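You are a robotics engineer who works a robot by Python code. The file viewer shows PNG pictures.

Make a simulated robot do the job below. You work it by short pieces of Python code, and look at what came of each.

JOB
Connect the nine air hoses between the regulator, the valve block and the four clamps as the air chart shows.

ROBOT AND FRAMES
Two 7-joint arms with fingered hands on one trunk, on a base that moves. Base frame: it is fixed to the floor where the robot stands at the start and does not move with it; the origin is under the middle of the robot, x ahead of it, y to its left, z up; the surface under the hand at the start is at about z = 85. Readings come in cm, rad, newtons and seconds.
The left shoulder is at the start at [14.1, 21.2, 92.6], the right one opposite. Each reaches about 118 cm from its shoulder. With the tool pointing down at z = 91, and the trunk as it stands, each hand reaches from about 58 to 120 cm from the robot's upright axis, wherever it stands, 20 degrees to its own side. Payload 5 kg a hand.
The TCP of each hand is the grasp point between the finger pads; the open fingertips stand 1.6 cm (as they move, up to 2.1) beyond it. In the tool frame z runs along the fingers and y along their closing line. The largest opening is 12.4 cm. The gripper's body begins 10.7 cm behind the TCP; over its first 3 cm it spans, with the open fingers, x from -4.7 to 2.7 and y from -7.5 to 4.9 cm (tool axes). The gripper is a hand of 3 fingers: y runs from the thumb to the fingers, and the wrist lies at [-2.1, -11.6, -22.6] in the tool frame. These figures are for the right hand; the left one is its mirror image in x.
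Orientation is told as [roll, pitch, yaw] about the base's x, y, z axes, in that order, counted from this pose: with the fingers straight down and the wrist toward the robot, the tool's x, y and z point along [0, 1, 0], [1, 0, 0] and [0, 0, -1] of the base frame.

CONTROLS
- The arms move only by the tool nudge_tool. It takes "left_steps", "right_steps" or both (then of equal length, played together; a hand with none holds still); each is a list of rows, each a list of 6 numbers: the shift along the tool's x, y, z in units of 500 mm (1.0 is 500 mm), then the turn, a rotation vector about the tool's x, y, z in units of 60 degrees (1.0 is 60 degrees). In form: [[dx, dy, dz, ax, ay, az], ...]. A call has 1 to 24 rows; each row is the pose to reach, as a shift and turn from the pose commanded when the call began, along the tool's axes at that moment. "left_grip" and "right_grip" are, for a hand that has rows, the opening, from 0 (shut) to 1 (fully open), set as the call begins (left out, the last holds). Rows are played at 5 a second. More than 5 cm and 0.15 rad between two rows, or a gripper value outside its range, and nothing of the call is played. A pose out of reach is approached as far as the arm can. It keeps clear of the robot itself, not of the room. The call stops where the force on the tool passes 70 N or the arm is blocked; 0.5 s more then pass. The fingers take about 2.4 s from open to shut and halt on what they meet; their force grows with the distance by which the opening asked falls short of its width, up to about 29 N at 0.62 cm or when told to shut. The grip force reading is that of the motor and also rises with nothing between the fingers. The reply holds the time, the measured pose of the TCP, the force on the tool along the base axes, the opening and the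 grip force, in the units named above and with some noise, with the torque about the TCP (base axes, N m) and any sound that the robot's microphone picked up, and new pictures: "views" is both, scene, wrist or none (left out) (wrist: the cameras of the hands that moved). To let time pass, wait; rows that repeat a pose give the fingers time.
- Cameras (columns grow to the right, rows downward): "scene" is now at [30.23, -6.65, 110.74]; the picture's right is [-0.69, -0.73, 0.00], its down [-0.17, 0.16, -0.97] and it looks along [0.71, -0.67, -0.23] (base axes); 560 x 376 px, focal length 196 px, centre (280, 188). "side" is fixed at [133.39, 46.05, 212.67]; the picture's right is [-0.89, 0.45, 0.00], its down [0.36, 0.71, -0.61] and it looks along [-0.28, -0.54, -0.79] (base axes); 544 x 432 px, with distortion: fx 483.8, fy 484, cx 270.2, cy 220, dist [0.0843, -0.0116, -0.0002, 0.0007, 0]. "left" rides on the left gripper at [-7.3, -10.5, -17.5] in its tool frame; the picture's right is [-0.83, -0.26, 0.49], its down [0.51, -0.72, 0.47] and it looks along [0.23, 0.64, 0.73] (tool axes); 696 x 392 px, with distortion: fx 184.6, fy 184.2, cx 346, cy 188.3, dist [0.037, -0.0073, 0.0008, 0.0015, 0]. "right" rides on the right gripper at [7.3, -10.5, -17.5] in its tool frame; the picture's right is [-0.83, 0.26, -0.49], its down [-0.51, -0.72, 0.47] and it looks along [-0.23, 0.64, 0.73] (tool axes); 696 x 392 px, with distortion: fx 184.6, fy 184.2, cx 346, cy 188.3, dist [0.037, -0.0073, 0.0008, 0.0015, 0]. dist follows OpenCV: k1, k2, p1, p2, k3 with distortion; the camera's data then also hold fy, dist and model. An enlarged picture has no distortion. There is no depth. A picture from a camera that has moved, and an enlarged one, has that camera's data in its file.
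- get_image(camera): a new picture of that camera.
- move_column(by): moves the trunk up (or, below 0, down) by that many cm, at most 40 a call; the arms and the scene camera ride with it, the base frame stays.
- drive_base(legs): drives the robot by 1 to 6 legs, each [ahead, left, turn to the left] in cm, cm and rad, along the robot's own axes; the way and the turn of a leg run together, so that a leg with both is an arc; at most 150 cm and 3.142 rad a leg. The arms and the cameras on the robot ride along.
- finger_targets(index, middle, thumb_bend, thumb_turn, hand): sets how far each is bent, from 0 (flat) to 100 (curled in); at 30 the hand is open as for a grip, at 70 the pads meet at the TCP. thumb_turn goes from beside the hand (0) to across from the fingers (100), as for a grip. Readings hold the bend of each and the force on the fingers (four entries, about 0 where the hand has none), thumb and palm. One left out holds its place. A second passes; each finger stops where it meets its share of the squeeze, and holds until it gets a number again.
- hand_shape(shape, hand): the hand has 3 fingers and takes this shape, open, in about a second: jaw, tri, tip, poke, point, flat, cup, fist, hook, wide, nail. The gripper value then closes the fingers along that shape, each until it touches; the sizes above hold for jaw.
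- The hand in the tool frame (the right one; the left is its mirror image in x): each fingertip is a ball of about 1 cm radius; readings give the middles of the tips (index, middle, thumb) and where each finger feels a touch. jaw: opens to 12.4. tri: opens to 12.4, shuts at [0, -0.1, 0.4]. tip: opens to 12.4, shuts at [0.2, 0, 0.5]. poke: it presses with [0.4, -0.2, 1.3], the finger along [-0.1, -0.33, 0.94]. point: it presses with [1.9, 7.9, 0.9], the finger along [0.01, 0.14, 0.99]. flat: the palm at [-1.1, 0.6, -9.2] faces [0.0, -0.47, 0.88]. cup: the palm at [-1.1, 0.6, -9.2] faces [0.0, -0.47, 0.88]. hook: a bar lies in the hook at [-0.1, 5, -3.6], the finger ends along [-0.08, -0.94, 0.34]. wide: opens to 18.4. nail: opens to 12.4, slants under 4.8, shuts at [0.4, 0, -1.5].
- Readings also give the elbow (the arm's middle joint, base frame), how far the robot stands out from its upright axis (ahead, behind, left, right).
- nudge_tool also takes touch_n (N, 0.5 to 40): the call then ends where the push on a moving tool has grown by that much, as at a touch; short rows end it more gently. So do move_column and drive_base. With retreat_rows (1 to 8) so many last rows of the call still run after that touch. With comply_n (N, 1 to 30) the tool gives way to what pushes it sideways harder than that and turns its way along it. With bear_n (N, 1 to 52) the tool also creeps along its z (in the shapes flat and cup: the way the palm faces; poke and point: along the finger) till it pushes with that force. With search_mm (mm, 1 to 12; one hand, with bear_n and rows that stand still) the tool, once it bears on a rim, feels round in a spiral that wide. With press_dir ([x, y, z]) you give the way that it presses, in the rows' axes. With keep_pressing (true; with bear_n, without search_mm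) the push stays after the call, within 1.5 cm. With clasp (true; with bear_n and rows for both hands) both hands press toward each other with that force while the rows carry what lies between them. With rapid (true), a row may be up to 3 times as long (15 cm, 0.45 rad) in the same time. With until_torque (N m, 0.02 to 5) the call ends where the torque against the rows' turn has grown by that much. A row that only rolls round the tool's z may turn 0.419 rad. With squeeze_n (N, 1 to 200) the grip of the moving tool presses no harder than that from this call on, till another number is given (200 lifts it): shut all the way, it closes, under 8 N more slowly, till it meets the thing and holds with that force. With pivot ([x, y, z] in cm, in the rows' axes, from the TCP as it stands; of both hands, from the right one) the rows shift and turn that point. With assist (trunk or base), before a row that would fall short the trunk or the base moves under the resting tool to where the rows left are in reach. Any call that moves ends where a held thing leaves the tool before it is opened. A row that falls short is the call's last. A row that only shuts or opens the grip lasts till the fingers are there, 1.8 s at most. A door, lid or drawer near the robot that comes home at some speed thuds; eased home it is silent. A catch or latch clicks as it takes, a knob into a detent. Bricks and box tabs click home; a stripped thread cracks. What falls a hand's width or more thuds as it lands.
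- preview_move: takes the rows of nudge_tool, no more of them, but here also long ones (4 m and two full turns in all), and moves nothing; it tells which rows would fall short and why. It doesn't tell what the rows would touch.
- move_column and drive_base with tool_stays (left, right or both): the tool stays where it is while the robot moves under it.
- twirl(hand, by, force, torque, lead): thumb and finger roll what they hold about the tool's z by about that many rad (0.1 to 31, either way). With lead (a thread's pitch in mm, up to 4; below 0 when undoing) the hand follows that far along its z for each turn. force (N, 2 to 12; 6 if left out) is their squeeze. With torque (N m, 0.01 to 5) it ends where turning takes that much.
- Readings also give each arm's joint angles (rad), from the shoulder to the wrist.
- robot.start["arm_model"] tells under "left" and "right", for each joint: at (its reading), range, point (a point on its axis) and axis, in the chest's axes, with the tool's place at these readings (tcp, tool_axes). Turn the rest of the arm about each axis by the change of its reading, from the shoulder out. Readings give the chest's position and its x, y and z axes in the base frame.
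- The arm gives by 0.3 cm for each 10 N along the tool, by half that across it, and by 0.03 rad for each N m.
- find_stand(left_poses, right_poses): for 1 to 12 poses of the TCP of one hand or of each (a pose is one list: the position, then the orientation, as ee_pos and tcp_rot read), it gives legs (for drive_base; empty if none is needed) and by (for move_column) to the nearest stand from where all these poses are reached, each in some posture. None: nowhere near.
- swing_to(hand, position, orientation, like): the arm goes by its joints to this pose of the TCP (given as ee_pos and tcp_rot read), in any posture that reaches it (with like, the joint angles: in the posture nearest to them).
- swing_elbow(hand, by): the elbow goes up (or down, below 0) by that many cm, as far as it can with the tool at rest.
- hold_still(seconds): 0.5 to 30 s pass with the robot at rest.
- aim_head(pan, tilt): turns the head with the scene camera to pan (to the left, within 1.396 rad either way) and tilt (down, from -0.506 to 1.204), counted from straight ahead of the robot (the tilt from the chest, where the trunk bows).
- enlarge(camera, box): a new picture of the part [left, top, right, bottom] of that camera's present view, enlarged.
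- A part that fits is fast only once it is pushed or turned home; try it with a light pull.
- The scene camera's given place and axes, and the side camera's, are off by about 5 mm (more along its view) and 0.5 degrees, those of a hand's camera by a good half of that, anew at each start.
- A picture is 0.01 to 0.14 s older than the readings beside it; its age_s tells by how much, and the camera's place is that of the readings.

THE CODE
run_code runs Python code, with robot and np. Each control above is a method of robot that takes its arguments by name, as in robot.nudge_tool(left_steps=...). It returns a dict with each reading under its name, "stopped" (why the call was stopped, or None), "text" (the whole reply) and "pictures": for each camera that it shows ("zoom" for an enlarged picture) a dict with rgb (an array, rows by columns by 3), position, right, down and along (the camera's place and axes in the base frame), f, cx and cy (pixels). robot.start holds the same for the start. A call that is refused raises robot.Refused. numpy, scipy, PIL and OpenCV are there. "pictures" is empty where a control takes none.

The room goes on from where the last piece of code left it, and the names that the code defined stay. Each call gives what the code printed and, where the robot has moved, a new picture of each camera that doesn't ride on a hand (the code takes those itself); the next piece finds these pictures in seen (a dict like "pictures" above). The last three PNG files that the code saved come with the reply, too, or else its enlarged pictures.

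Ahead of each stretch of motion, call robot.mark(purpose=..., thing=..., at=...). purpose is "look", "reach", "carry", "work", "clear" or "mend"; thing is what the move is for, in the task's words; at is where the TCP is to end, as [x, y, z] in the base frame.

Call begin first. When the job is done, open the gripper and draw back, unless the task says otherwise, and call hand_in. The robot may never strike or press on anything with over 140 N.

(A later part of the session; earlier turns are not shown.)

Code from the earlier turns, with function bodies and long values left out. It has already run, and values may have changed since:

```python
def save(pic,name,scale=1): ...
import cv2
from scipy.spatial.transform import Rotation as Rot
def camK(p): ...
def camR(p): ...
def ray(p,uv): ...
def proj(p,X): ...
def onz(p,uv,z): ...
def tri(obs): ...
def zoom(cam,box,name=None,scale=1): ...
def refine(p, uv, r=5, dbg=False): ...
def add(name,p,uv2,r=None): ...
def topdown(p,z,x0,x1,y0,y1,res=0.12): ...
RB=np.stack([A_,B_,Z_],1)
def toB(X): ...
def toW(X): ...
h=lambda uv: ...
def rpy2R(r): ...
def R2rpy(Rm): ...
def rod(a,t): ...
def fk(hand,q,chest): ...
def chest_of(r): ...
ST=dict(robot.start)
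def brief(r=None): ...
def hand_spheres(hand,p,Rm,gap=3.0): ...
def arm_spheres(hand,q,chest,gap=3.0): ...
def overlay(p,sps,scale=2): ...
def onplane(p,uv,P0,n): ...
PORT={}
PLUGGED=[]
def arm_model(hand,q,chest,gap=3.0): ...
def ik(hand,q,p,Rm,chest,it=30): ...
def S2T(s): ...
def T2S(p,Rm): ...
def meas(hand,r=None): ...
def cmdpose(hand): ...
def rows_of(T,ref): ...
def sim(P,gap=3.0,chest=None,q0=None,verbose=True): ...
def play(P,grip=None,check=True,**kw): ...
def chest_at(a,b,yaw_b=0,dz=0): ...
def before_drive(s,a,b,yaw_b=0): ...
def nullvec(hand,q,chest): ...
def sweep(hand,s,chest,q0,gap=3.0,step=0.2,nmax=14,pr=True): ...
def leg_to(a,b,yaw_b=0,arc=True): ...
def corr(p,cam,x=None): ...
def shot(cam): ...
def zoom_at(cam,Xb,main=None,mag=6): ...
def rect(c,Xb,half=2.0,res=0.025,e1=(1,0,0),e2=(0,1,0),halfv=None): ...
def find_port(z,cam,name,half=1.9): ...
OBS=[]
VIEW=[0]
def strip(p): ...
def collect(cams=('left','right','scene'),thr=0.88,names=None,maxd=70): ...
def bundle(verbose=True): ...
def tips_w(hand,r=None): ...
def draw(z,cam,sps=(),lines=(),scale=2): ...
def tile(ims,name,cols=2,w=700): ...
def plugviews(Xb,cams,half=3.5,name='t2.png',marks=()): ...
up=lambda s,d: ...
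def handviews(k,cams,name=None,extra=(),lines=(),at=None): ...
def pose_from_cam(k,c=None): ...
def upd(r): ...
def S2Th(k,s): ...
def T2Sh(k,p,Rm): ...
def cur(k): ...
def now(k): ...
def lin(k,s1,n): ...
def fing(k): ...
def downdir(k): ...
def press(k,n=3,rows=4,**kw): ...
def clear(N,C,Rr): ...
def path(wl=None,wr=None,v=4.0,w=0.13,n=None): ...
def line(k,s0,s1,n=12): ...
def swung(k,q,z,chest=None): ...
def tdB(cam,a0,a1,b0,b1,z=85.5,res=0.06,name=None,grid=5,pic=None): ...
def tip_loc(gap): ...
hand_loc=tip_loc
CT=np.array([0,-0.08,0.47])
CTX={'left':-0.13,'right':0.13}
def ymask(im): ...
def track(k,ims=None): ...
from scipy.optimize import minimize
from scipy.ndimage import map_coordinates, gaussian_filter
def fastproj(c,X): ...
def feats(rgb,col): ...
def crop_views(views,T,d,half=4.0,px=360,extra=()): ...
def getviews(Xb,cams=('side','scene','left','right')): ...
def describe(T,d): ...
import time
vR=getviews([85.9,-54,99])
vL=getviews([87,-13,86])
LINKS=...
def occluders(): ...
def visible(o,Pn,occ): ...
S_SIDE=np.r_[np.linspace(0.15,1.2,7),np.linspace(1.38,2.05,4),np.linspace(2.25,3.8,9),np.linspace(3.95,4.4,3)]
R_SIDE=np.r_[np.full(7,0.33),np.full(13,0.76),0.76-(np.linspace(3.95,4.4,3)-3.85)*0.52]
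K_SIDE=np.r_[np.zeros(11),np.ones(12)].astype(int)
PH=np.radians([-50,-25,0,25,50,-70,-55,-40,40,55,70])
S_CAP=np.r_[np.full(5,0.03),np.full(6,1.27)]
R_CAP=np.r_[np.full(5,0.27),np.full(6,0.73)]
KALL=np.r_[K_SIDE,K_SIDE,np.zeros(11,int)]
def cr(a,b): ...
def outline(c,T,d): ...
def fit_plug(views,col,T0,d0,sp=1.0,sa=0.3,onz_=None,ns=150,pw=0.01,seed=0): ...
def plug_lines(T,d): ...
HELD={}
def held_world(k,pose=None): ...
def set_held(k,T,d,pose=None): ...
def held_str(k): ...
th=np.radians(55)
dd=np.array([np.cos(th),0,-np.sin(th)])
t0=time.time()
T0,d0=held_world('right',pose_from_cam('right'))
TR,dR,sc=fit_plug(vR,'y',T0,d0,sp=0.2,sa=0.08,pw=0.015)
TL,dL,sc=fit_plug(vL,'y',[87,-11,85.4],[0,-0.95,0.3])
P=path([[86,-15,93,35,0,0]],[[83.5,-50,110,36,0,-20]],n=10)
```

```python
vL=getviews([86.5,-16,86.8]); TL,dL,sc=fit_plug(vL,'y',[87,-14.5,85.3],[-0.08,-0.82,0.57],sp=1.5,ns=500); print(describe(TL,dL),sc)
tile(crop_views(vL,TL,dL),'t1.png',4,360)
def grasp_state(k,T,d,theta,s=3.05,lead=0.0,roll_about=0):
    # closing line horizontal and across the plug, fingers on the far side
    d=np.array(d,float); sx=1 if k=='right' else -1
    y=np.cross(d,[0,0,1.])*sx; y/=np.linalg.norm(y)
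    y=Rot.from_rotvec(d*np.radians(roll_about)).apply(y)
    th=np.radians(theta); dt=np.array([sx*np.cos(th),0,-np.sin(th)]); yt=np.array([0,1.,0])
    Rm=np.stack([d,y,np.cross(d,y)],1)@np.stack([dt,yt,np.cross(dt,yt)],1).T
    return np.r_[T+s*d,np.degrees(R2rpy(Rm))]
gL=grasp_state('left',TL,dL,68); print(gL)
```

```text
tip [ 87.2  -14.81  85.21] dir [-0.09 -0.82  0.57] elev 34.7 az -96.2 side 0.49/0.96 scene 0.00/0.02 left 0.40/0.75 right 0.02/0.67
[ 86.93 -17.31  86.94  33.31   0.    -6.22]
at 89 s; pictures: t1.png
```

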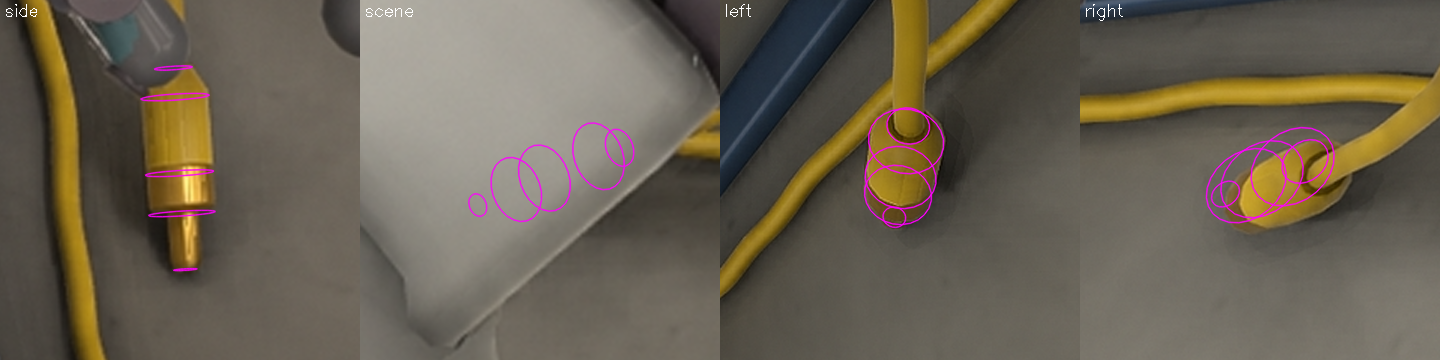

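```python
CT=np.array([0,-0.1,0.5]); CTX={'left':-0.15,'right':0.15}
P=path([up(gL,1.5)+np.array([0,0.5,0,0,0,0]),gL],None,v=2); sim(P,gap=2.7)
r=play(P); fing('left'); print(gL,T2Sh('left',*pose_from_cam('left')))
vL=getviews(gL[:3],('side','left')); TL,dL,sc=fit_plug(vL,'y',TL,dL,sp=0.25,sa=0.08); print(describe(TL,dL),sc)
set_held('left',TL,dL,pose_from_cam('left')); print(held_str('left'))
tile(crop_views(vL,TL,dL),'t1.png',4,360)
```

```text
sim left N 5 | near 0.8 PIP valve 3 | chart 7.6 fa19 2 | ikerr 0.00 lim 0.19 q [ 0.71  0.51 -0.78  1.97 -0.13 -1.67  0.42] elbow [46.13  5.64 96.61]
 arms apart 16.7 cam ttip 0
left S [ 86.81 -17.39  87.03  33.17   0.23  -6.32] gap 2.76 grip 0.0 tips [-0.1, 2.35, 0.47] [0.03, -2.59, 0.34] ff 0.1 0.0 touch None F [0.6, -0.5, -0.6]
[ 86.93 -17.31  86.94  33.31   0.    -6.22] [ 86.67 -17.37  87.1   33.27   0.16  -6.37]
tip [ 87.28 -14.82  85.31] dir [-0.12 -0.82  0.56] elev 33.8 az -98.6 side 0.47/1.00 left 0.27/0.63
in hand: theta 67.1 yawmis -2.0 pinch at 3.17 offset [-0.03  0.22  0.01]
at 90 s; pictures: scene, side, t1.png
```

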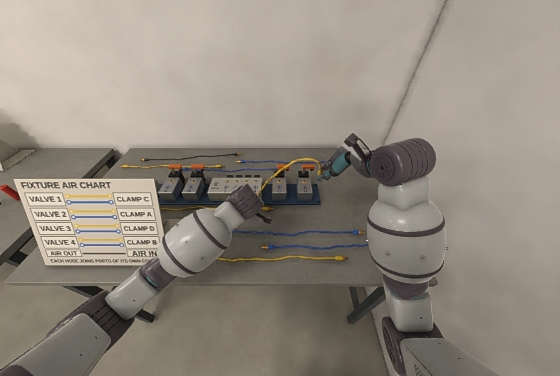

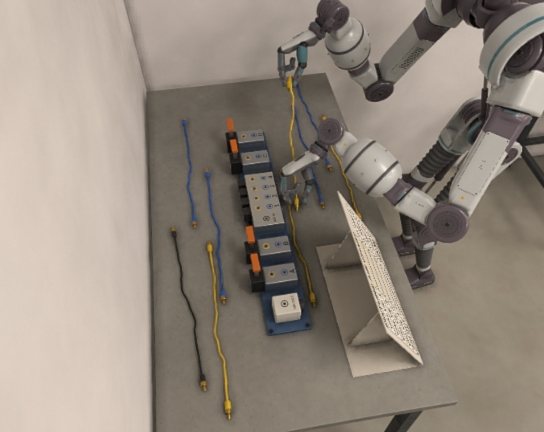

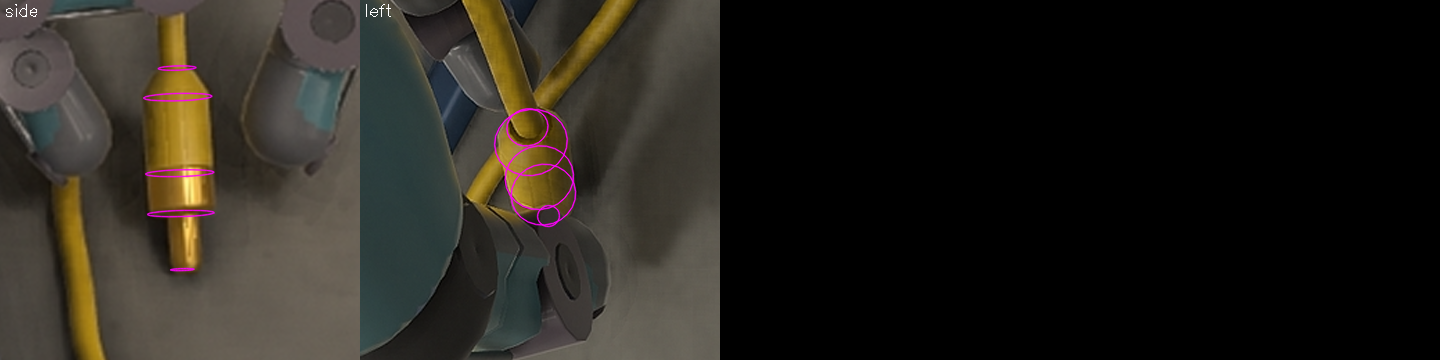

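```python
r=play({'left':[cmdpose('left')]*2},grip={'left':0},squeeze_n=12); fing('left'); print(r['time'])
vL=getviews(gL[:3],('side','left')); TL,dL,sc=fit_plug(vL,'y',TL,dL,sp=0.25,sa=0.08); print(describe(TL,dL),sc)
set_held('left',TL,dL,pose_from_cam('left')); print(held_str('left'))
tile(crop_views(vL,TL,dL),'t1.png',4,360)
def plug_state(k,tip,yaw,dirv=(0,0,1.)):
    t,dt=HELD[k]; d=np.array(dirv,float); d/=np.linalg.norm(d)
    y=np.array([np.cos(np.radians(yaw)),np.sin(np.radians(yaw)),0]); y-=(y@d)*d; y/=np.linalg.norm(y)
    yt=np.array([0,1.,0])-dt[1]*dt; yt/=np.linalg.norm(yt)
    Rm=np.stack([d,y,np.cross(d,y)],1)@np.stack([dt,yt,np.cross(dt,yt)],1).T
    s=np.r_[np.array(tip)+Rm@(CT+np.array([CTX[k],0,0])-t),np.degrees(R2rpy(Rm))]; s[5]+=360*np.round((yaw-s[5])/360); return s
Z3=lambda z:np.array([0,0,z])
hl_=plug_state('left',PORT['1y']+Z3(2.5),70); hr_=plug_state('right',PORT['Cy']+np.array([-2,-5,9]),-50)
P=path([[87.5,-16.5,94,20,0,0],[93,-14.5,100,-8,0,35],hl_],[[86,-49,109,36,0,-24],[92,-45,107,36,0,-38],hr_],v=3,w=0.11); Q=sim(P,gap=0.9)
```

```text
left S [ 86.98 -17.48  87.06  33.17   0.23  -6.32] gap 0.83 grip 11.8 tips [-0.26, 1.4, 0.48] [0.05, -1.49, 0.26] ff 11.0 10.8 touch [[-0.31, 0.73, 0.47], None, [-0.15, -0.81, 0.4]] F [-0.03, -0.12, 0.08]
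92.1
tip [ 87.15 -14.77  85.29] dir [-0.07 -0.85  0.53] elev 31.9 az -94.9 side 0.34/0.77 left 0.13/0.39
in hand: theta 65.2 yawmis 1.4 pinch at 3.27 offset [ 0.02  0.19 -0.01]
 sim left N 17 | near 1.3 PIP valve 0 | chart 5.3 fa19 8 | ikerr 0.00 lim 0.16 q [ 0.73  0.15 -0.26  1.8  -0.37 -1.72  1.44] elbow [49.61 -9.16 93.29]
 sim right N 17 | near 5.4 fa33 table 16 | chart 36.4 wr2 16 | ikerr 0.00 lim 0.18 q [ 0.68  0.01 -0.34  1.96 -0.31 -1.58  1.33] elbow [ 47.86 -57.    91.74]
 arms apart 7.7 wr1 cam 16
at 92 s; pictures: scene, side, t1.png
```

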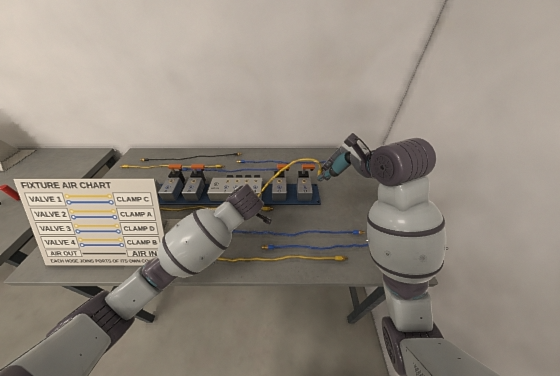

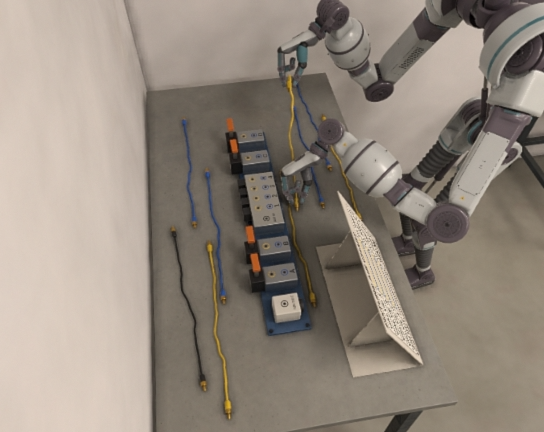

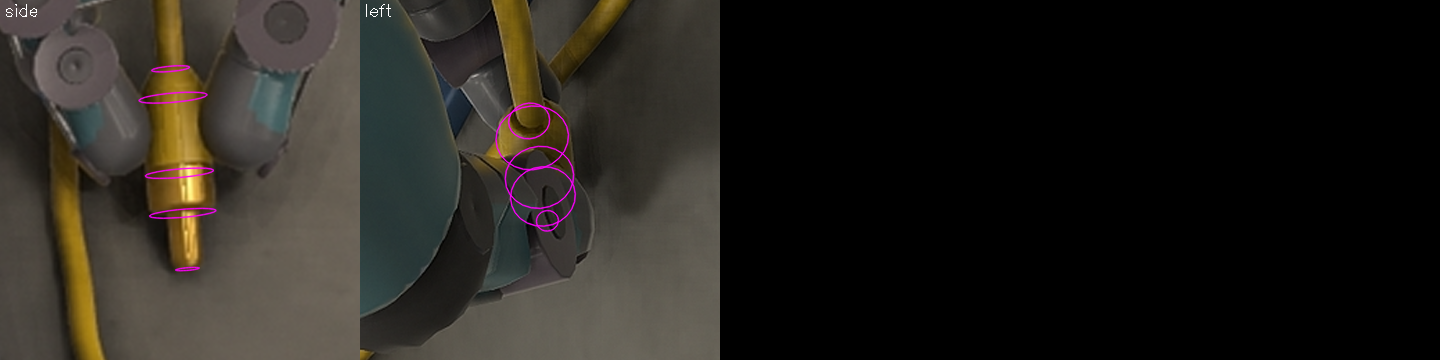

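```python
robot.mark(purpose='carry',thing='yellow hose to valve 1 and clamp C',at=S2Th('left',hl_)[0].tolist())
r=play(P,grip={'left':0,'right':0},squeeze_n=28); brief(); fing('left'); fing('right')
def refit(k,col,cams=('side','scene','left','right'),sp=0.25,sa=0.08,port=None):
    pose=pose_from_cam(k); T0,d0=held_world(k,pose); v=getviews(T0+1.5*d0,cams)
    T,d,sc=fit_plug(v,col,T0,d0,sp=sp,sa=sa,pw=0.012); set_held(k,T,d,pose)
    print(k,describe(T,d),'|',sc); print('  ',held_str(k),'| moved',T-T0)
    ex=[]
    if port:
        ph=np.linspace(0,2*np.pi,25); ex=[toW(PORT[port]+0.4*np.stack([np.cos(ph),np.sin(ph),0*ph],1))]; print('   tip - port',T-PORT[port])
    return crop_views(v,T,d,extra=ex)
tile(refit('left','y',port='1y')+refit('right','y'),'t1.png',4,360)
z=zoom('scene',[190,130,370,250],'t2.png',2)
z=zoom('side',[210,80,340,240],'t3.png',2)
```

```text
t 96.0 stopped None base [10.05, -41.56, -0.297] chest [11.63, -42.25, 134.67] bow 15.3
  left tcpB [100.17 -13.92  97.57] F [0.4, -0.6, -0.2] gap 0.67 grip 13.1 elbowB [50.31 -7.34 93.86] q [ 0.74  0.2  -0.3   1.81 -0.32 -1.74  1.49]
  right tcpB [ 97.9  -41.92 103.32] F [-0.5, -0.8, -1.2] gap 0.31 grip 12.6 elbowB [ 51.01 -65.29  94.27] q [ 0.77  0.19 -0.51  1.96 -0.17 -1.63  1.55]
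left S [100.47 -14.13  97.18 -24.75  -1.49  69.83] gap 0.67 grip 13.1 tips [-0.51, 1.39, 0.61] [-0.12, -1.33, 0.27] ff 16.9 18.4 touch [[-0.58, 0.72, 0.62], None, [-0.33, -0.69, 0.51]] F [0.4, -0.6, -0.2]
right S [ 98.16 -41.59 103.    36.33  -1.15 -50.15] gap 0.31 grip 12.6 tips [0.35, 1.25, 0.6] [-0.04, -1.48, 0.43] ff 13.3 13.3 touch [[0.4, 0.65, 0.68], None, [0.29, -0.78, 0.62]] F [-0.5, -0.8, -1.2]
left tip [101.02 -13.44  94.35] dir [-0.06 -0.1   0.99] elev 83.5 az -122.9 | side 0.04/0.44 scene 0.00/0.00 left 0.32/0.60
   in hand: theta 66.7 yawmis -4.9 pinch at 2.91 offset [-0.35  0.5   0.1 ] | moved [0.65 0.43 0.44]
   tip - port [0.52 0.33 3.22]
right tip [ 98.73 -41.6  100.25] dir [-0.02 -0.04  1.  ] elev 87.6 az -120.6 | side 0.44/0.79 scene 0.00/0.00 right 0.30/0.58
   in hand: theta 56.0 yawmis 1.9 pinch at 2.96 offset [0.22 0.29 0.16] | moved [ 0.21  0.05 -0.03]
at 96 s; pictures: scene, side, t1.png, t2.png, t3.png
```

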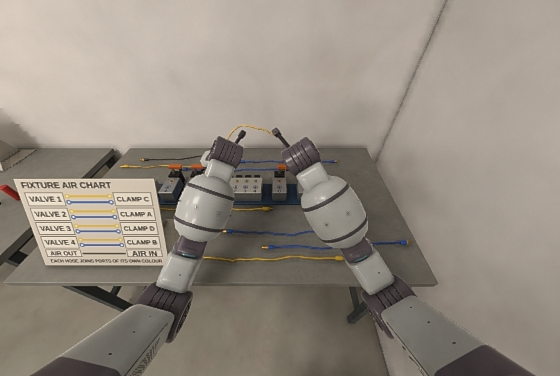

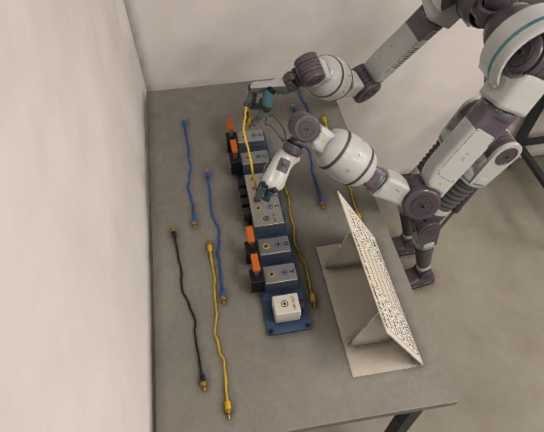

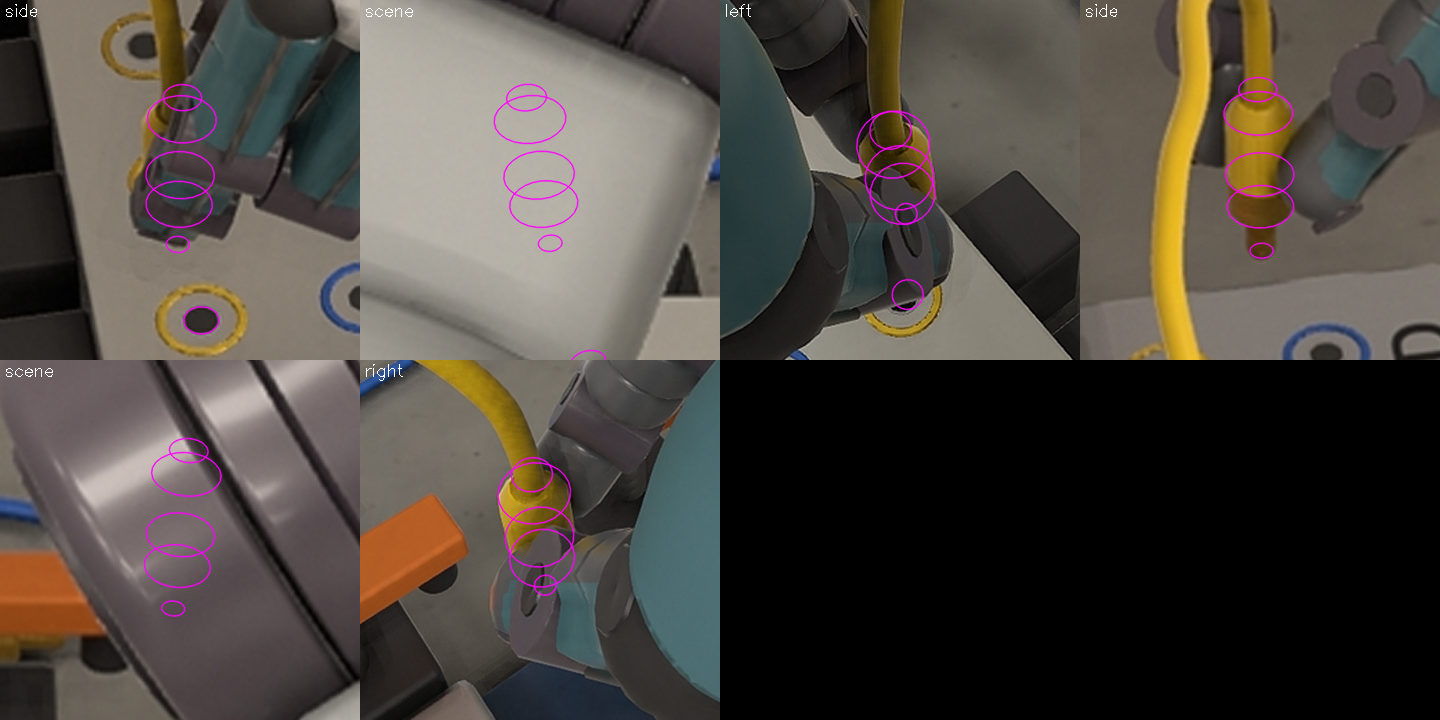

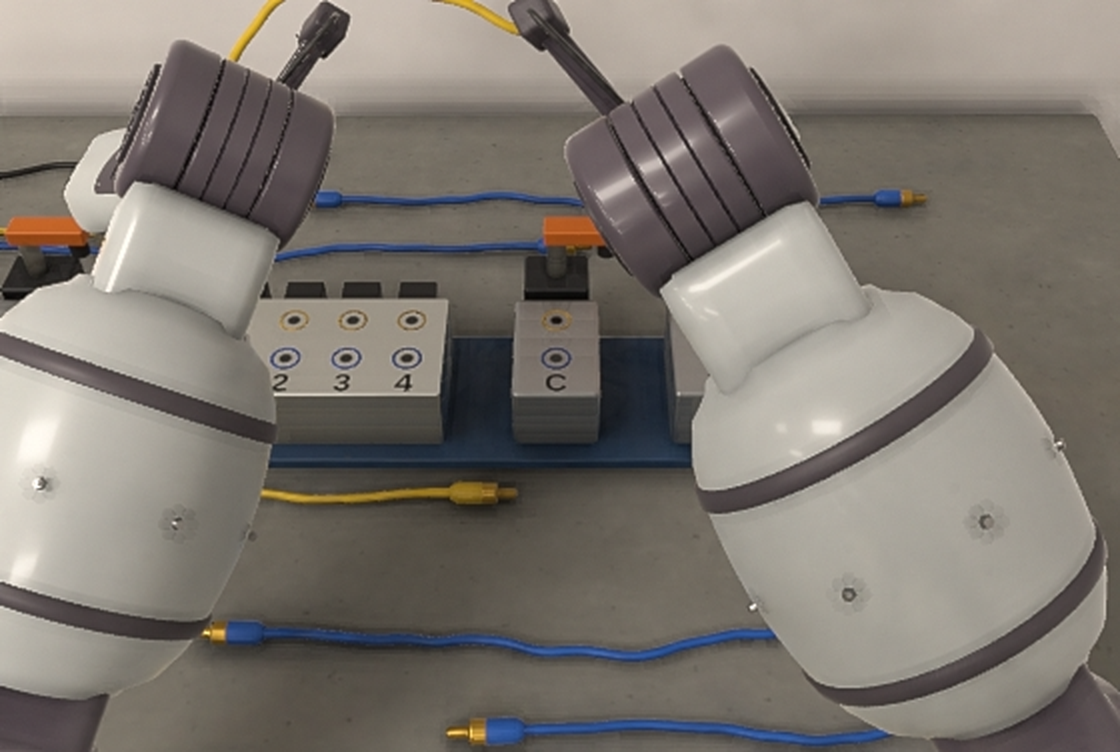

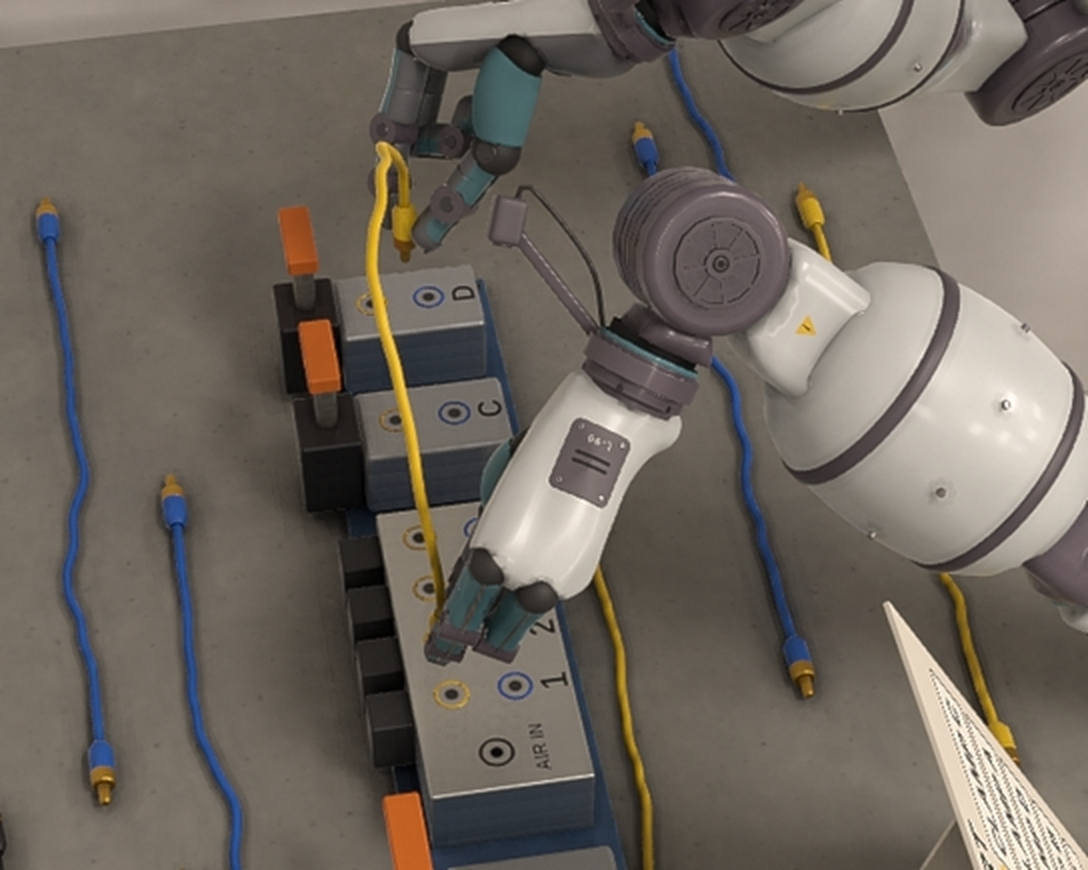

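```python
PH3=np.radians([-78,-64,-50,-36,36,50,64,78]); KALL=np.r_[K_SIDE,K_SIDE,np.zeros(11,int),np.ones(8,int)]
def outline(c,T,d):
    v=T+2.8*d-c['position']; v/=np.sqrt(v@v); n=cr(d,v); n/=np.sqrt(n@n); m=cr(n,d); vd=v@d; sv=np.sqrt(1-vd*vd)
    ax=d-vd*v; ax/=np.sqrt(ax@ax); mm=m*(1 if m@ax<0 else -1)
    base=T+S_SIDE[:,None]*d; off=R_SIDE[:,None]*n
    cap=T+S_CAP[:,None]*d+R_CAP[:,None]*(np.cos(PH)[:,None]*mm+np.sin(PH)[:,None]*n)
    nn=-ax*np.cos(PH)[:,None]+n*(np.sin(PH)*abs(vd))[:,None]; nn/=np.sqrt((nn**2).sum(1))[:,None]
    rear=T+3.85*d+0.76*(-np.cos(PH3)[:,None]*mm+np.sin(PH3)[:,None]*n)
    n3=ax*np.cos(PH3)[:,None]+n*(np.sin(PH3)*abs(vd))[:,None]; n3/=np.sqrt((n3**2).sum(1))[:,None]
    nt=np.broadcast_to(n,(len(S_SIDE),3)); vis=np.ones(len(KALL))
    vis[57:]=(np.cos(PH3)*0.65*sv<0.34*abs(vd)+0.03)
    if abs(vd)>0.72: vis[20:23]=0; vis[43:46]=0
    if vd<0:
        hid=(1.25-S_SIDE[:7])*sv<0.66*abs(vd); vis[:7][hid]=0; vis[23:30][hid]=0
        if 1.25*sv<0.5*abs(vd): vis[46:51]=0
    return np.concatenate([base+off,base-off,cap,rear]),np.concatenate([nt,-nt,nn,n3]),vis
def fit_plug(views,col,T0,d0,sp=1.0,sa=0.3,onz_=None,ns=150,pw=0.01,seed=0,prior=None):
    V=[]; occ=occluders(); d0=np.array(d0,float)/np.linalg.norm(d0); T0=np.array(T0,float)
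    scales=(0.25,0.1,0.035) if sp>0.35 else (0.14,0.07,0.03)
    for cam,z in views:
        c=corr(z,cam); c['_R']=camR(c); pxcm=c['f']/((toW(T0)-c['position'])@c['along']); F=feats(z['rgb'],col)
        V.append([c,{s:[cv2.GaussianBlur(f,(0,0),max(0.6,s*pxcm)) for f in F] for s in scales},None])
    e1=np.cross(d0,[0,0,1.]) if abs(d0[2])<0.9 else np.cross(d0,[1.,0,0]); e1/=np.linalg.norm(e1); e2=np.cross(d0,e1); C0=T0+3.0*d0
    def pose(x):
        d=d0+x[3]/3*e1+(0 if onz_ else x[4]/3)*e2; d/=np.sqrt(d@d); C=C0+x[:3]
        if onz_: C[2]=onz_
        return C-3.0*d,d
    def setvis(x):
        T,d=pose(x)
        for v in V:
            Pn,Nn,vis=outline(v[0],toW(T),toW(d)); v[2]=vis*visible(v[0]['position'],Pn+0.03*Nn,occ)
    def per(x,s):
        T,d=pose(x); Tw,dw=RB@T,RB@d; out=[]; w=max(s,0.05)
        for c,F,vis in V:
            Pn,Nn,_=outline(c,Tw,dw); uv=(fastproj(c,np.concatenate([Pn-w*Nn,Pn+w*Nn]))-0.5).T[::-1]; n=len(Pn)
            f0=map_coordinates(F[s][0],uv,order=1); f1=map_coordinates(F[s][1],uv,order=1)
            out.append((np.where(KALL==0,f0[:n]-f0[n:],f1[:n]-f1[n:])*vis).sum()/n)
        return out
    cost=lambda x,s:-sum(per(x,s))+pw*((x[:3]@x[:3])/sp**2+(x[3:]@x[3:])/(3*sa)**2+(prior(*pose(x)) if prior else 0))
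    setvis(np.zeros(5)); rs=np.random.RandomState(seed); X0=[np.r_[rs.randn(3)*sp,rs.randn(2)*3*sa]*rs.uniform(0.3,1) for _ in range(ns)]
    X0=sorted(X0,key=lambda x:cost(x,scales[0]))[:2]+[np.zeros(5)]; best=None
    for x in X0:
        for s in scales:
            if sp>0.35: setvis(x)
            x=minimize(cost,x,args=(s,),method='Nelder-Mead',options=dict(initial_simplex=np.r_[[x],x+np.eye(5)*s*1.5],xatol=0.005,fatol=5e-4,maxfev=300)).x
        f=cost(x,scales[-1])
        if best is None or f<best[0]: best=(f,x)
    T,d=pose(best[1]); return T,d,' '.join('%s %.2f/%.2f'%(cam,s,v[2].mean()) for (cam,_),s,v in zip(views,per(best[1],scales[-1]),V))
def port_obs(cam,maxd=45,thr=0.88):
    main=shot(cam); zs=[]; out=[]
    for n in PORT:
        if n in PLUGGED or np.linalg.norm(toW(PORT[n])-main['position'])>maxd: continue
        z=None
        for zz in zs:
            c=corr(zz,cam)
            if (toW(PORT[n])-c['position'])@c['along']<5: continue
            uv=proj(c,toW(PORT[n]+np.array([[1.3,1.3,0],[-1.3,1.3,0],[1.3,-1.3,0],[-1.3,-1.3,0]])))
            if (uv>0).all() and (uv[:,0]<zz['rgb'].shape[1]).all() and (uv[:,1]<zz['rgb'].shape[0]).all(): z=zz
        if z is None:
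            z=zoom_at(cam,PORT[n],main,mag=4 if cam in('left','right') else 6)
            if z is None: continue
            zs.append(z)
        f=find_port(z,cam,n,half=1.3)
        if f and f[0]>thr: out.append((strip(z),n,f[2],f[1]))
    return main,out
def locate(k,keep=True):
    # shift of the hand (world) that the ports in its own camera show, against the pose reading
    main,ob=port_obs(k); A=np.eye(3)/0.15**2; b=np.zeros(3); VIEW[0]+=1
    for z,n,uv,off in ob:
        o,v=ray(corr(z,k),uv); Pm=(np.eye(3)-np.outer(v,v))/0.04**2; A+=Pm; b+=Pm@(toW(PORT[n])-o)
        if keep: OBS.append((k,z,n,uv,VIEW[0]))
    dx=np.linalg.solve(A,b); p,Rm=pose_from_cam(k,main)
    print(k,'ports',[x[1] for x in ob],'shift',toB(dx),'| vs cmd',toB(p+dx-cmdpose(k)[0]))
    return (p+dx,Rm),dx
def refit(k,col,cams=('side','scene','left','right'),sp=0.25,sa=0.08,port=None,loc=True,ys=0.08,yms=2.0):
    pose,dx=locate(k) if loc else (pose_from_cam(k),np.zeros(3))
    T0,d0=held_world(k,pose); v=getviews(T0+1.5*d0,cams); occ=occluders(); vv=[]
    for cam,z in v:
        if cam==k: z['position']=z['position']+dx
        c=corr(z,cam); Pn,Nn,vis=outline(c,toW(T0),toW(d0))
        if (vis*visible(c['position'],Pn,occ)).mean()>0.1: vv.append((cam,z))
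    yb=toB(pose[1][:,1]); ft=np.array(ST[k+'_fingertips']); mid=toB(pose[0]+pose[1]@((ft[0]+ft[2])/2+np.array([0,0.06,0])))
    def prior(T,d):
        C=T+((mid-T)@d)*d; return (((C-mid)@yb)/ys)**2+((d-d0)@yb/np.radians(yms))**2
    T,d,sc=fit_plug(vv,col,T0,d0,sp=sp,sa=sa,pw=0.008,prior=prior); set_held(k,T,d,pose)
    print(k,describe(T,d),'|',sc); print('  ',held_str(k),'| moved',T-T0)
    ex=[]; LAST[k]=(T,d,pose)
    if port:
        ph=np.linspace(0,2*np.pi,25); ex=[toW(PORT[port]+0.4*np.stack([np.cos(ph),np.sin(ph),0*ph],1))]; print('   tip - port',T-PORT[port])
    return crop_views(vv,T,d,extra=ex,half=3.5)
LAST={}
th=np.radians(65); dd=np.array([-np.cos(th),0,-np.sin(th)]); HELD['left']=(np.array([-0.35,0.05,0.52])-3.1*dd,dd)
tile(refit('left','y',port='1y')+refit('right','y'),'t1.png',4,400)
save(shot('left'),'l.png',2)
```

```text
left ports ['4y', '4b', '3y', '3b', '2y', '2b', '1b'] shift [ 0.2   0.01 -0.14] | vs cmd [ 0.08 -0.09  0.14]
left tip [100.99 -13.83  94.06] dir [-0.03 -0.03  1.  ] elev 87.7 az -134.6 | side 0.08/0.31 left 0.24/0.46
   in hand: theta 66.3 yawmis -0.6 pinch at 3.00 offset [-0.28  0.25  0.12] | moved [0.22 0.06 0.04]
   tip - port [ 0.49 -0.06  2.92]
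right ports ['Cy', 'Cb', '4y', '4b', '3y', '2y'] shift [0.21 0.07 0.07] | vs cmd [0.35 0.25 0.22]
right tip [ 98.74 -41.46 100.39] dir [-0.02 -0.03  1.  ] elev 87.9 az -124.1 | side 0.36/0.85 right 0.21/0.49
   in hand: theta 55.8 yawmis 1.7 pinch at 2.89 offset [0.13 0.09 0.09] | moved [-0.21  0.07  0.07]
at 96 s; pictures: t1.png, l.png
```

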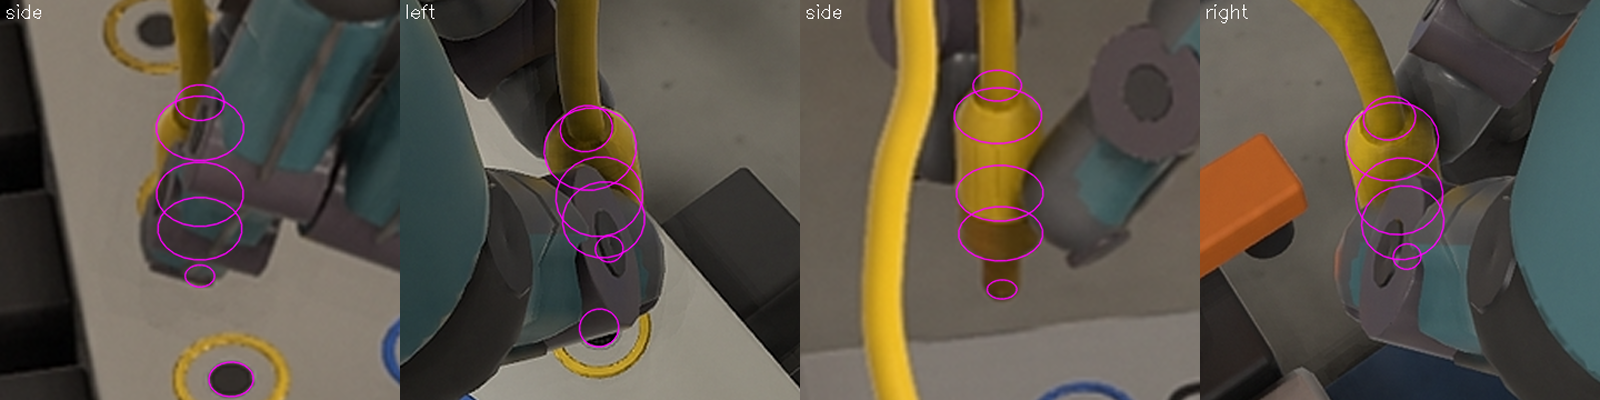

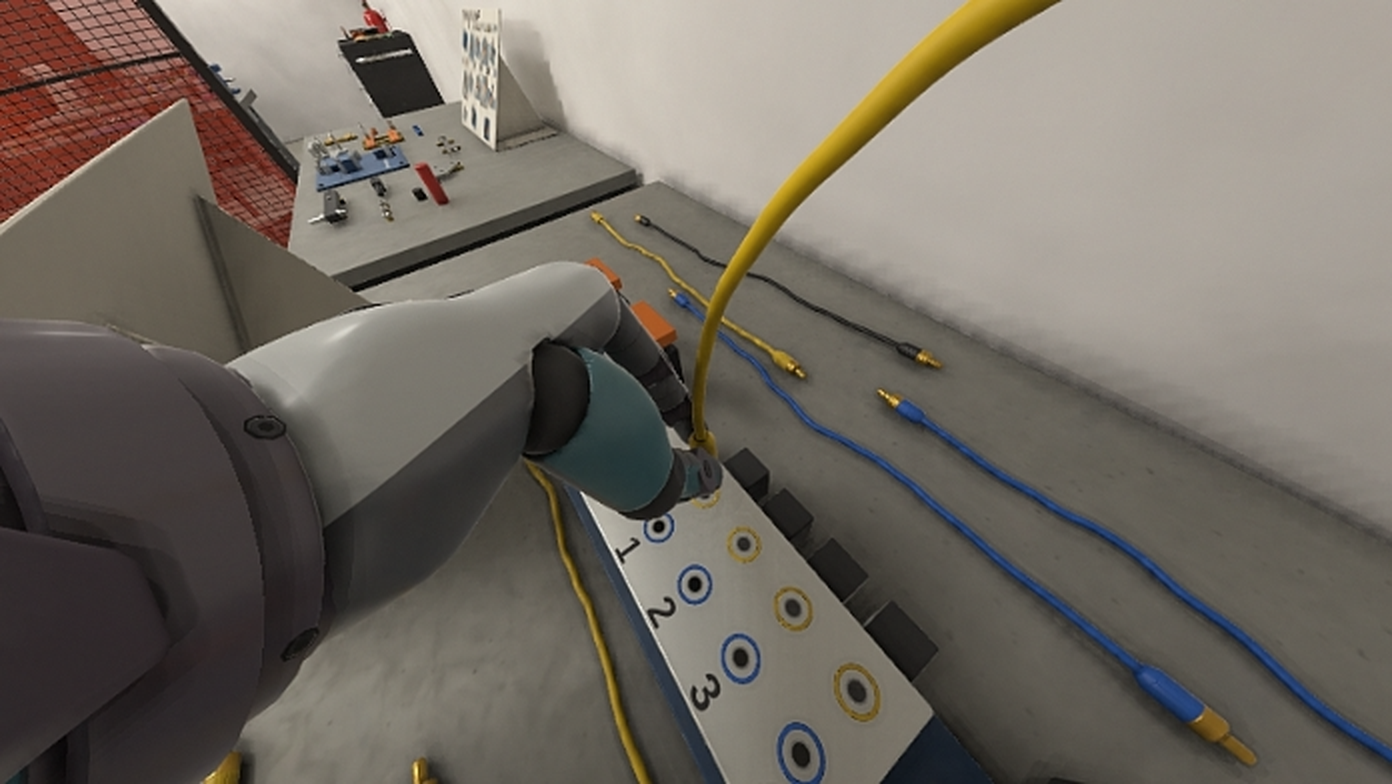

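```python
def aim(k,target,level=1.0):
    # commanded pose that takes the last fitted plug to 'target' (pin tip), upright
    T,d,pose=LAST[k]; p0,Ra=cmdpose(k); ax=np.cross(d,[0,0,1.]); s=np.linalg.norm(ax)
    dR=Rot.from_rotvec(toW(ax/(s+1e-9))*np.arcsin(min(1,s))*level).as_matrix()
    return toW(target)+dR@(p0-toW(T)),dR@Ra
def interp(k,poses,n):
    out=[]; a=cmdpose(k)
    for b,m in zip(poses,n):
        rv=Rot.from_matrix(a[1].T@b[1]).as_rotvec()
        out+=[(a[0]+(b[0]-a[0])*u,a[1]@Rot.from_rotvec(rv*u).as_matrix()) for u in np.arange(1,m+1)/m]; a=b
    return out
robot.mark(purpose='work',thing='yellow plug into valve 1',at=aim('left',PORT['1y']+Z3(-1.25))[0].tolist())
r=play({'left':interp('left',[aim('left',PORT['1y']+Z3(1.2)),aim('left',PORT['1y']+Z3(0.4))],[2,2])}); fing('left')
tile(refit('left','y',port='1y'),'t1.png',4,400)
```

```text
left S [ 99.94 -13.85  94.48 -23.89   0.57  69.83] gap 0.65 grip 12.6 tips [-0.3, 1.43, 0.45] [-0.34, -1.51, 0.38] ff 10.7 11.9 touch [[-0.45, 0.66, 0.59], None, [-0.41, -0.72, 0.49]] F [-0.8, -0.6, 0.4]
left ports ['4y', '4b', '3y', '3b', '2y', '2b'] shift [ 0.07  0.09 -0.09] | vs cmd [ 0.03 -0.24 -0.01]
left tip [100.5  -13.95  91.56] dir [-0.01 -0.01  1.  ] elev 89.1 az -116.1 | side 0.08/0.29 left 0.25/0.49
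   in hand: theta 66.2 yawmis -1.5 pinch at 2.84 offset [-0.32  0.2   0.14] | moved [ 0.04 -0.02  0.17]
   tip - port [-0.   -0.18  0.42]
at 97 s; pictures: scene, side, t1.png
```

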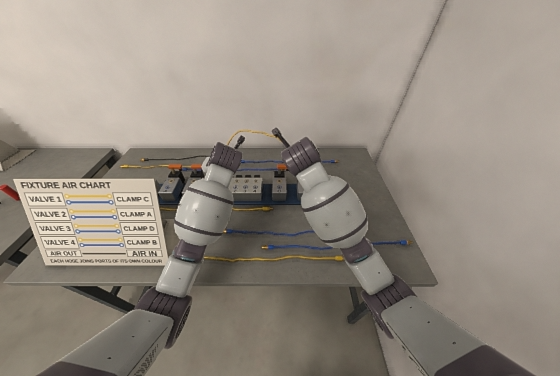

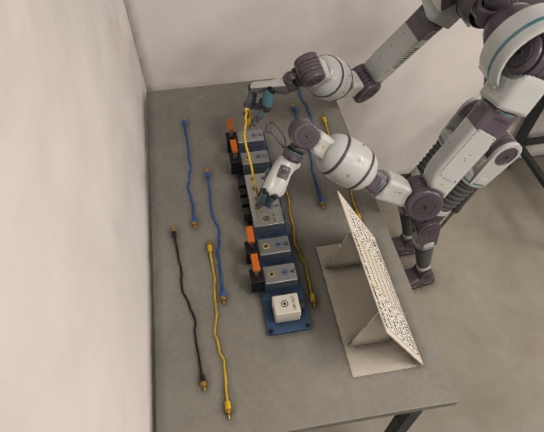

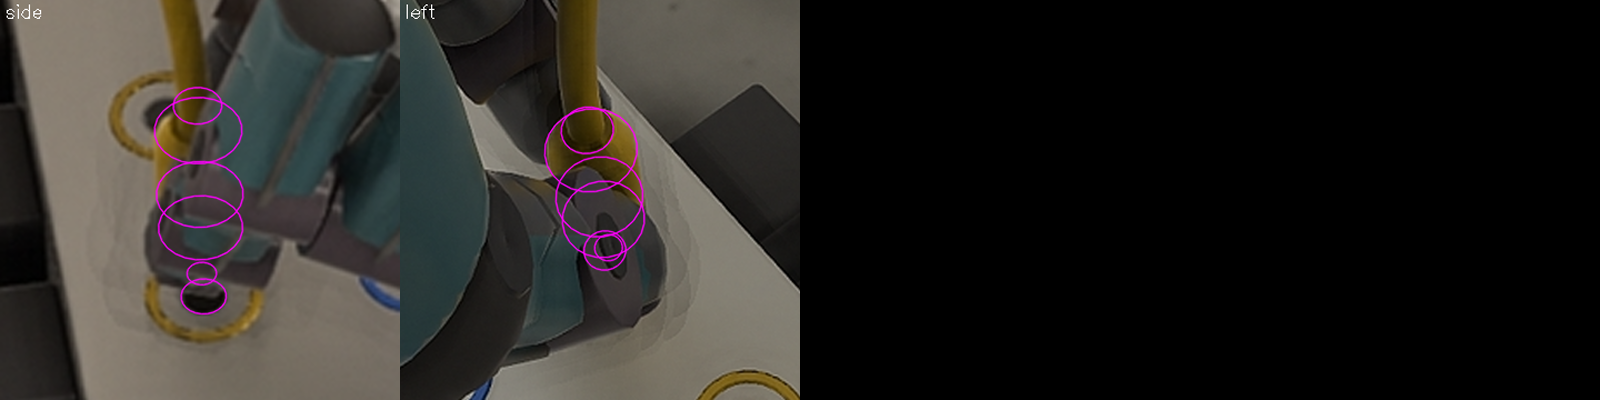

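```python
def tipnow(k,port): return held_world(k)[0]-PORT[port]
e=np.array([0,-0.05,0])
r=play({'left':interp('left',[aim('left',PORT['1y']+e+Z3(0.25),0),aim('left',PORT['1y']+e+Z3(-1.5),0)],[1,7])},touch_n=5); fing('left'); print('tip-port',tipnow('left','1y')); print(r['text'][-400:])
tile(refit('left','y',port='1y'),'t1.png',4,400)
```

```text
STOPPED stopped in row 4 (left hand): the force on the tool changed by as much as was asked; the commanded pose now lies on the row's line, as far along as the tool got
left S [ 99.97 -13.84  94.1  -23.89   0.57  69.83] gap 0.65 grip 19.5 tips [-0.38, 1.29, 0.51] [-0.22, -1.46, 0.36] ff 16.8 17.6 touch [[-0.45, 0.72, 0.61], None, [-0.39, -0.8, 0.49]] F [0.0, 0.0, 2.2]
tip-port [-0.12  0.04  0.14]
t x, y, heading: [10.06, -41.55, -0.297]
stands out: [80.1, 26.0, 37.3, 36.8]
chest position: [11.65, -42.21, 134.64]
chest axes: [[0.9229, -0.2798, -0.2647], [0.2901, 0.957, 0.0001], [0.2533, -0.0768, 0.9643]]
head pan, tilt: [0.0, 0.798]
stopped in row 4 (left hand): the force on the tool changed by as much as was asked; the commanded pose now lies on the row's line, as far along as the tool got
left ports ['4y', '4b', '3y', '3b', '2y', '2b'] shift [ 0.05  0.08 -0.09] | vs cmd [ 0.08 -0.06  0.09]
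left tip [100.44 -13.81  91.49] dir [-0.01 -0.02  1.  ] elev 88.6 az -126.4 | side 0.08/0.29 left 0.26/0.52
   in hand: theta 66.5 yawmis -1.9 pinch at 2.72 offset [-0.3   0.16  0.12] | moved [-0.02 -0.01  0.12]
   tip - port [-0.06 -0.04  0.35]
at 99 s; pictures: scene, side, t1.png
```

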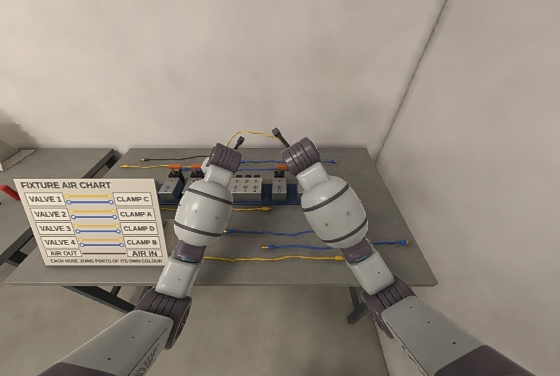

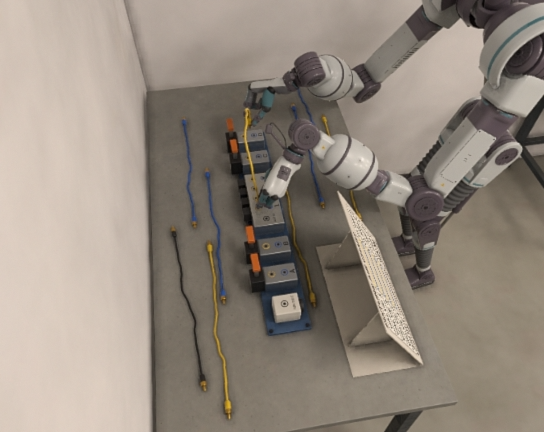

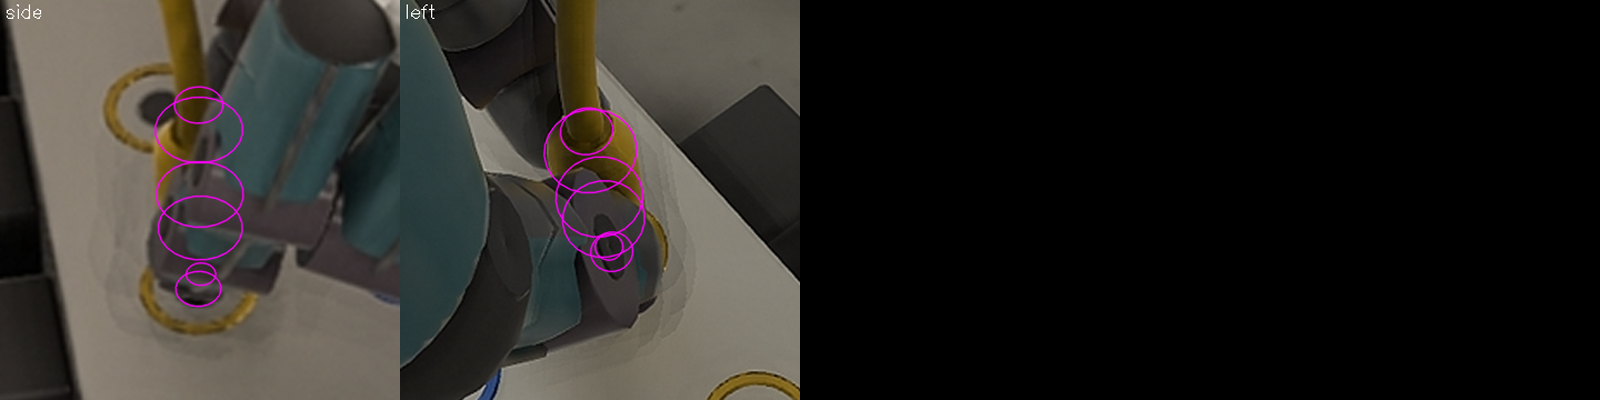

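```python
s_before=now('left'); tr0=track('left')
r=press('left',n=12,rows=5,search_mm=4); print(r['text'][-900:]); fing('left'); print('moved',now('left')-s_before, tr0, track('left'))
tile(refit('left','y',port='1y'),'t1.png',4,400)
```

```text
STOPPED stopped in row 5 (left hand): it sank and bears again, or is held from two sides; the commanded pose is now the measured one
ce: 12.6
right_shape: tip
right_bend: [65.0, 100.0, 68.0, 100.0]
right_finger forces: [13.2, 0.1, 0.0, 0.1, 13.3, 0.0]
right_fingertips: [[0.35, 1.25, 0.6], [-1.31, -0.35, -7.14], [-0.04, -1.48, 0.43]]
right_touch: [[0.39, 0.63, 0.65], -, [0.3, -0.77, 0.57]]
right_joint angles: [0.77, 0.195, -0.51, 1.963, -0.169, -1.632, 1.55]
right_elbow: [29.55, -77.43, 94.41]
left joints allow a turn about the tool's z of: [5.061, -1.396]
the left tool went since the first touch: [0.08, 0.1, -0.82]
trunk travel left (down, up): [-52.5, 3.9]
robot x, y, heading: [10.06, -41.55, -0.297]
stands out: [80.1, 26.0, 37.2, 36.8]
chest position: [11.63, -42.2, 134.63]
chest axes: [[0.9228, -0.2797, -0.2648], [0.2901, 0.957, 0.0001], [0.2534, -0.0769, 0.9643]]
head pan, tilt: [0.0, 0.798]
stopped in row 5 (left hand): it sank and bears again, or is held from two sides; the commanded pose is now the measured one
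left S [ 99.99 -13.64  93.39 -24.41   0.52  69.89] gap 0.72 grip 28.1 tips [-0.29, 1.25, 0.54] [-0.22, -1.46, 0.36] ff 22.7 23.2 touch [[-0.5, 0.46, 0.63], None, [-0.45, -0.68, 0.57]] F [-0.37, 0.57, 5.13]
moved [ 0.03  0.2  -0.72 -0.52 -0.06  0.06] [(349, 373), (332, 404), (333, 408), (392, 410)] [(367, 392), (346, 418), (372, 418), (390, 417)]
left ports ['4y', '4b', '3y', '3b', '2y', '2b'] shift [ 0.07  0.03 -0.11] | vs cmd [ 0.12 -0.12 -0.02]
left tip [100.59 -13.67  90.76] dir [ 0.02 -0.05  1.  ] elev 86.8 az -69.4 | side 0.10/0.25 left 0.25/0.51
   in hand: theta 63.6 yawmis -2.7 pinch at 2.60 offset [-0.46  0.14  0.22] | moved [ 0.05 -0.01  0.1 ]
   tip - port [ 0.09  0.1  -0.38]
at 102 s; pictures: scene, side, t1.png
```

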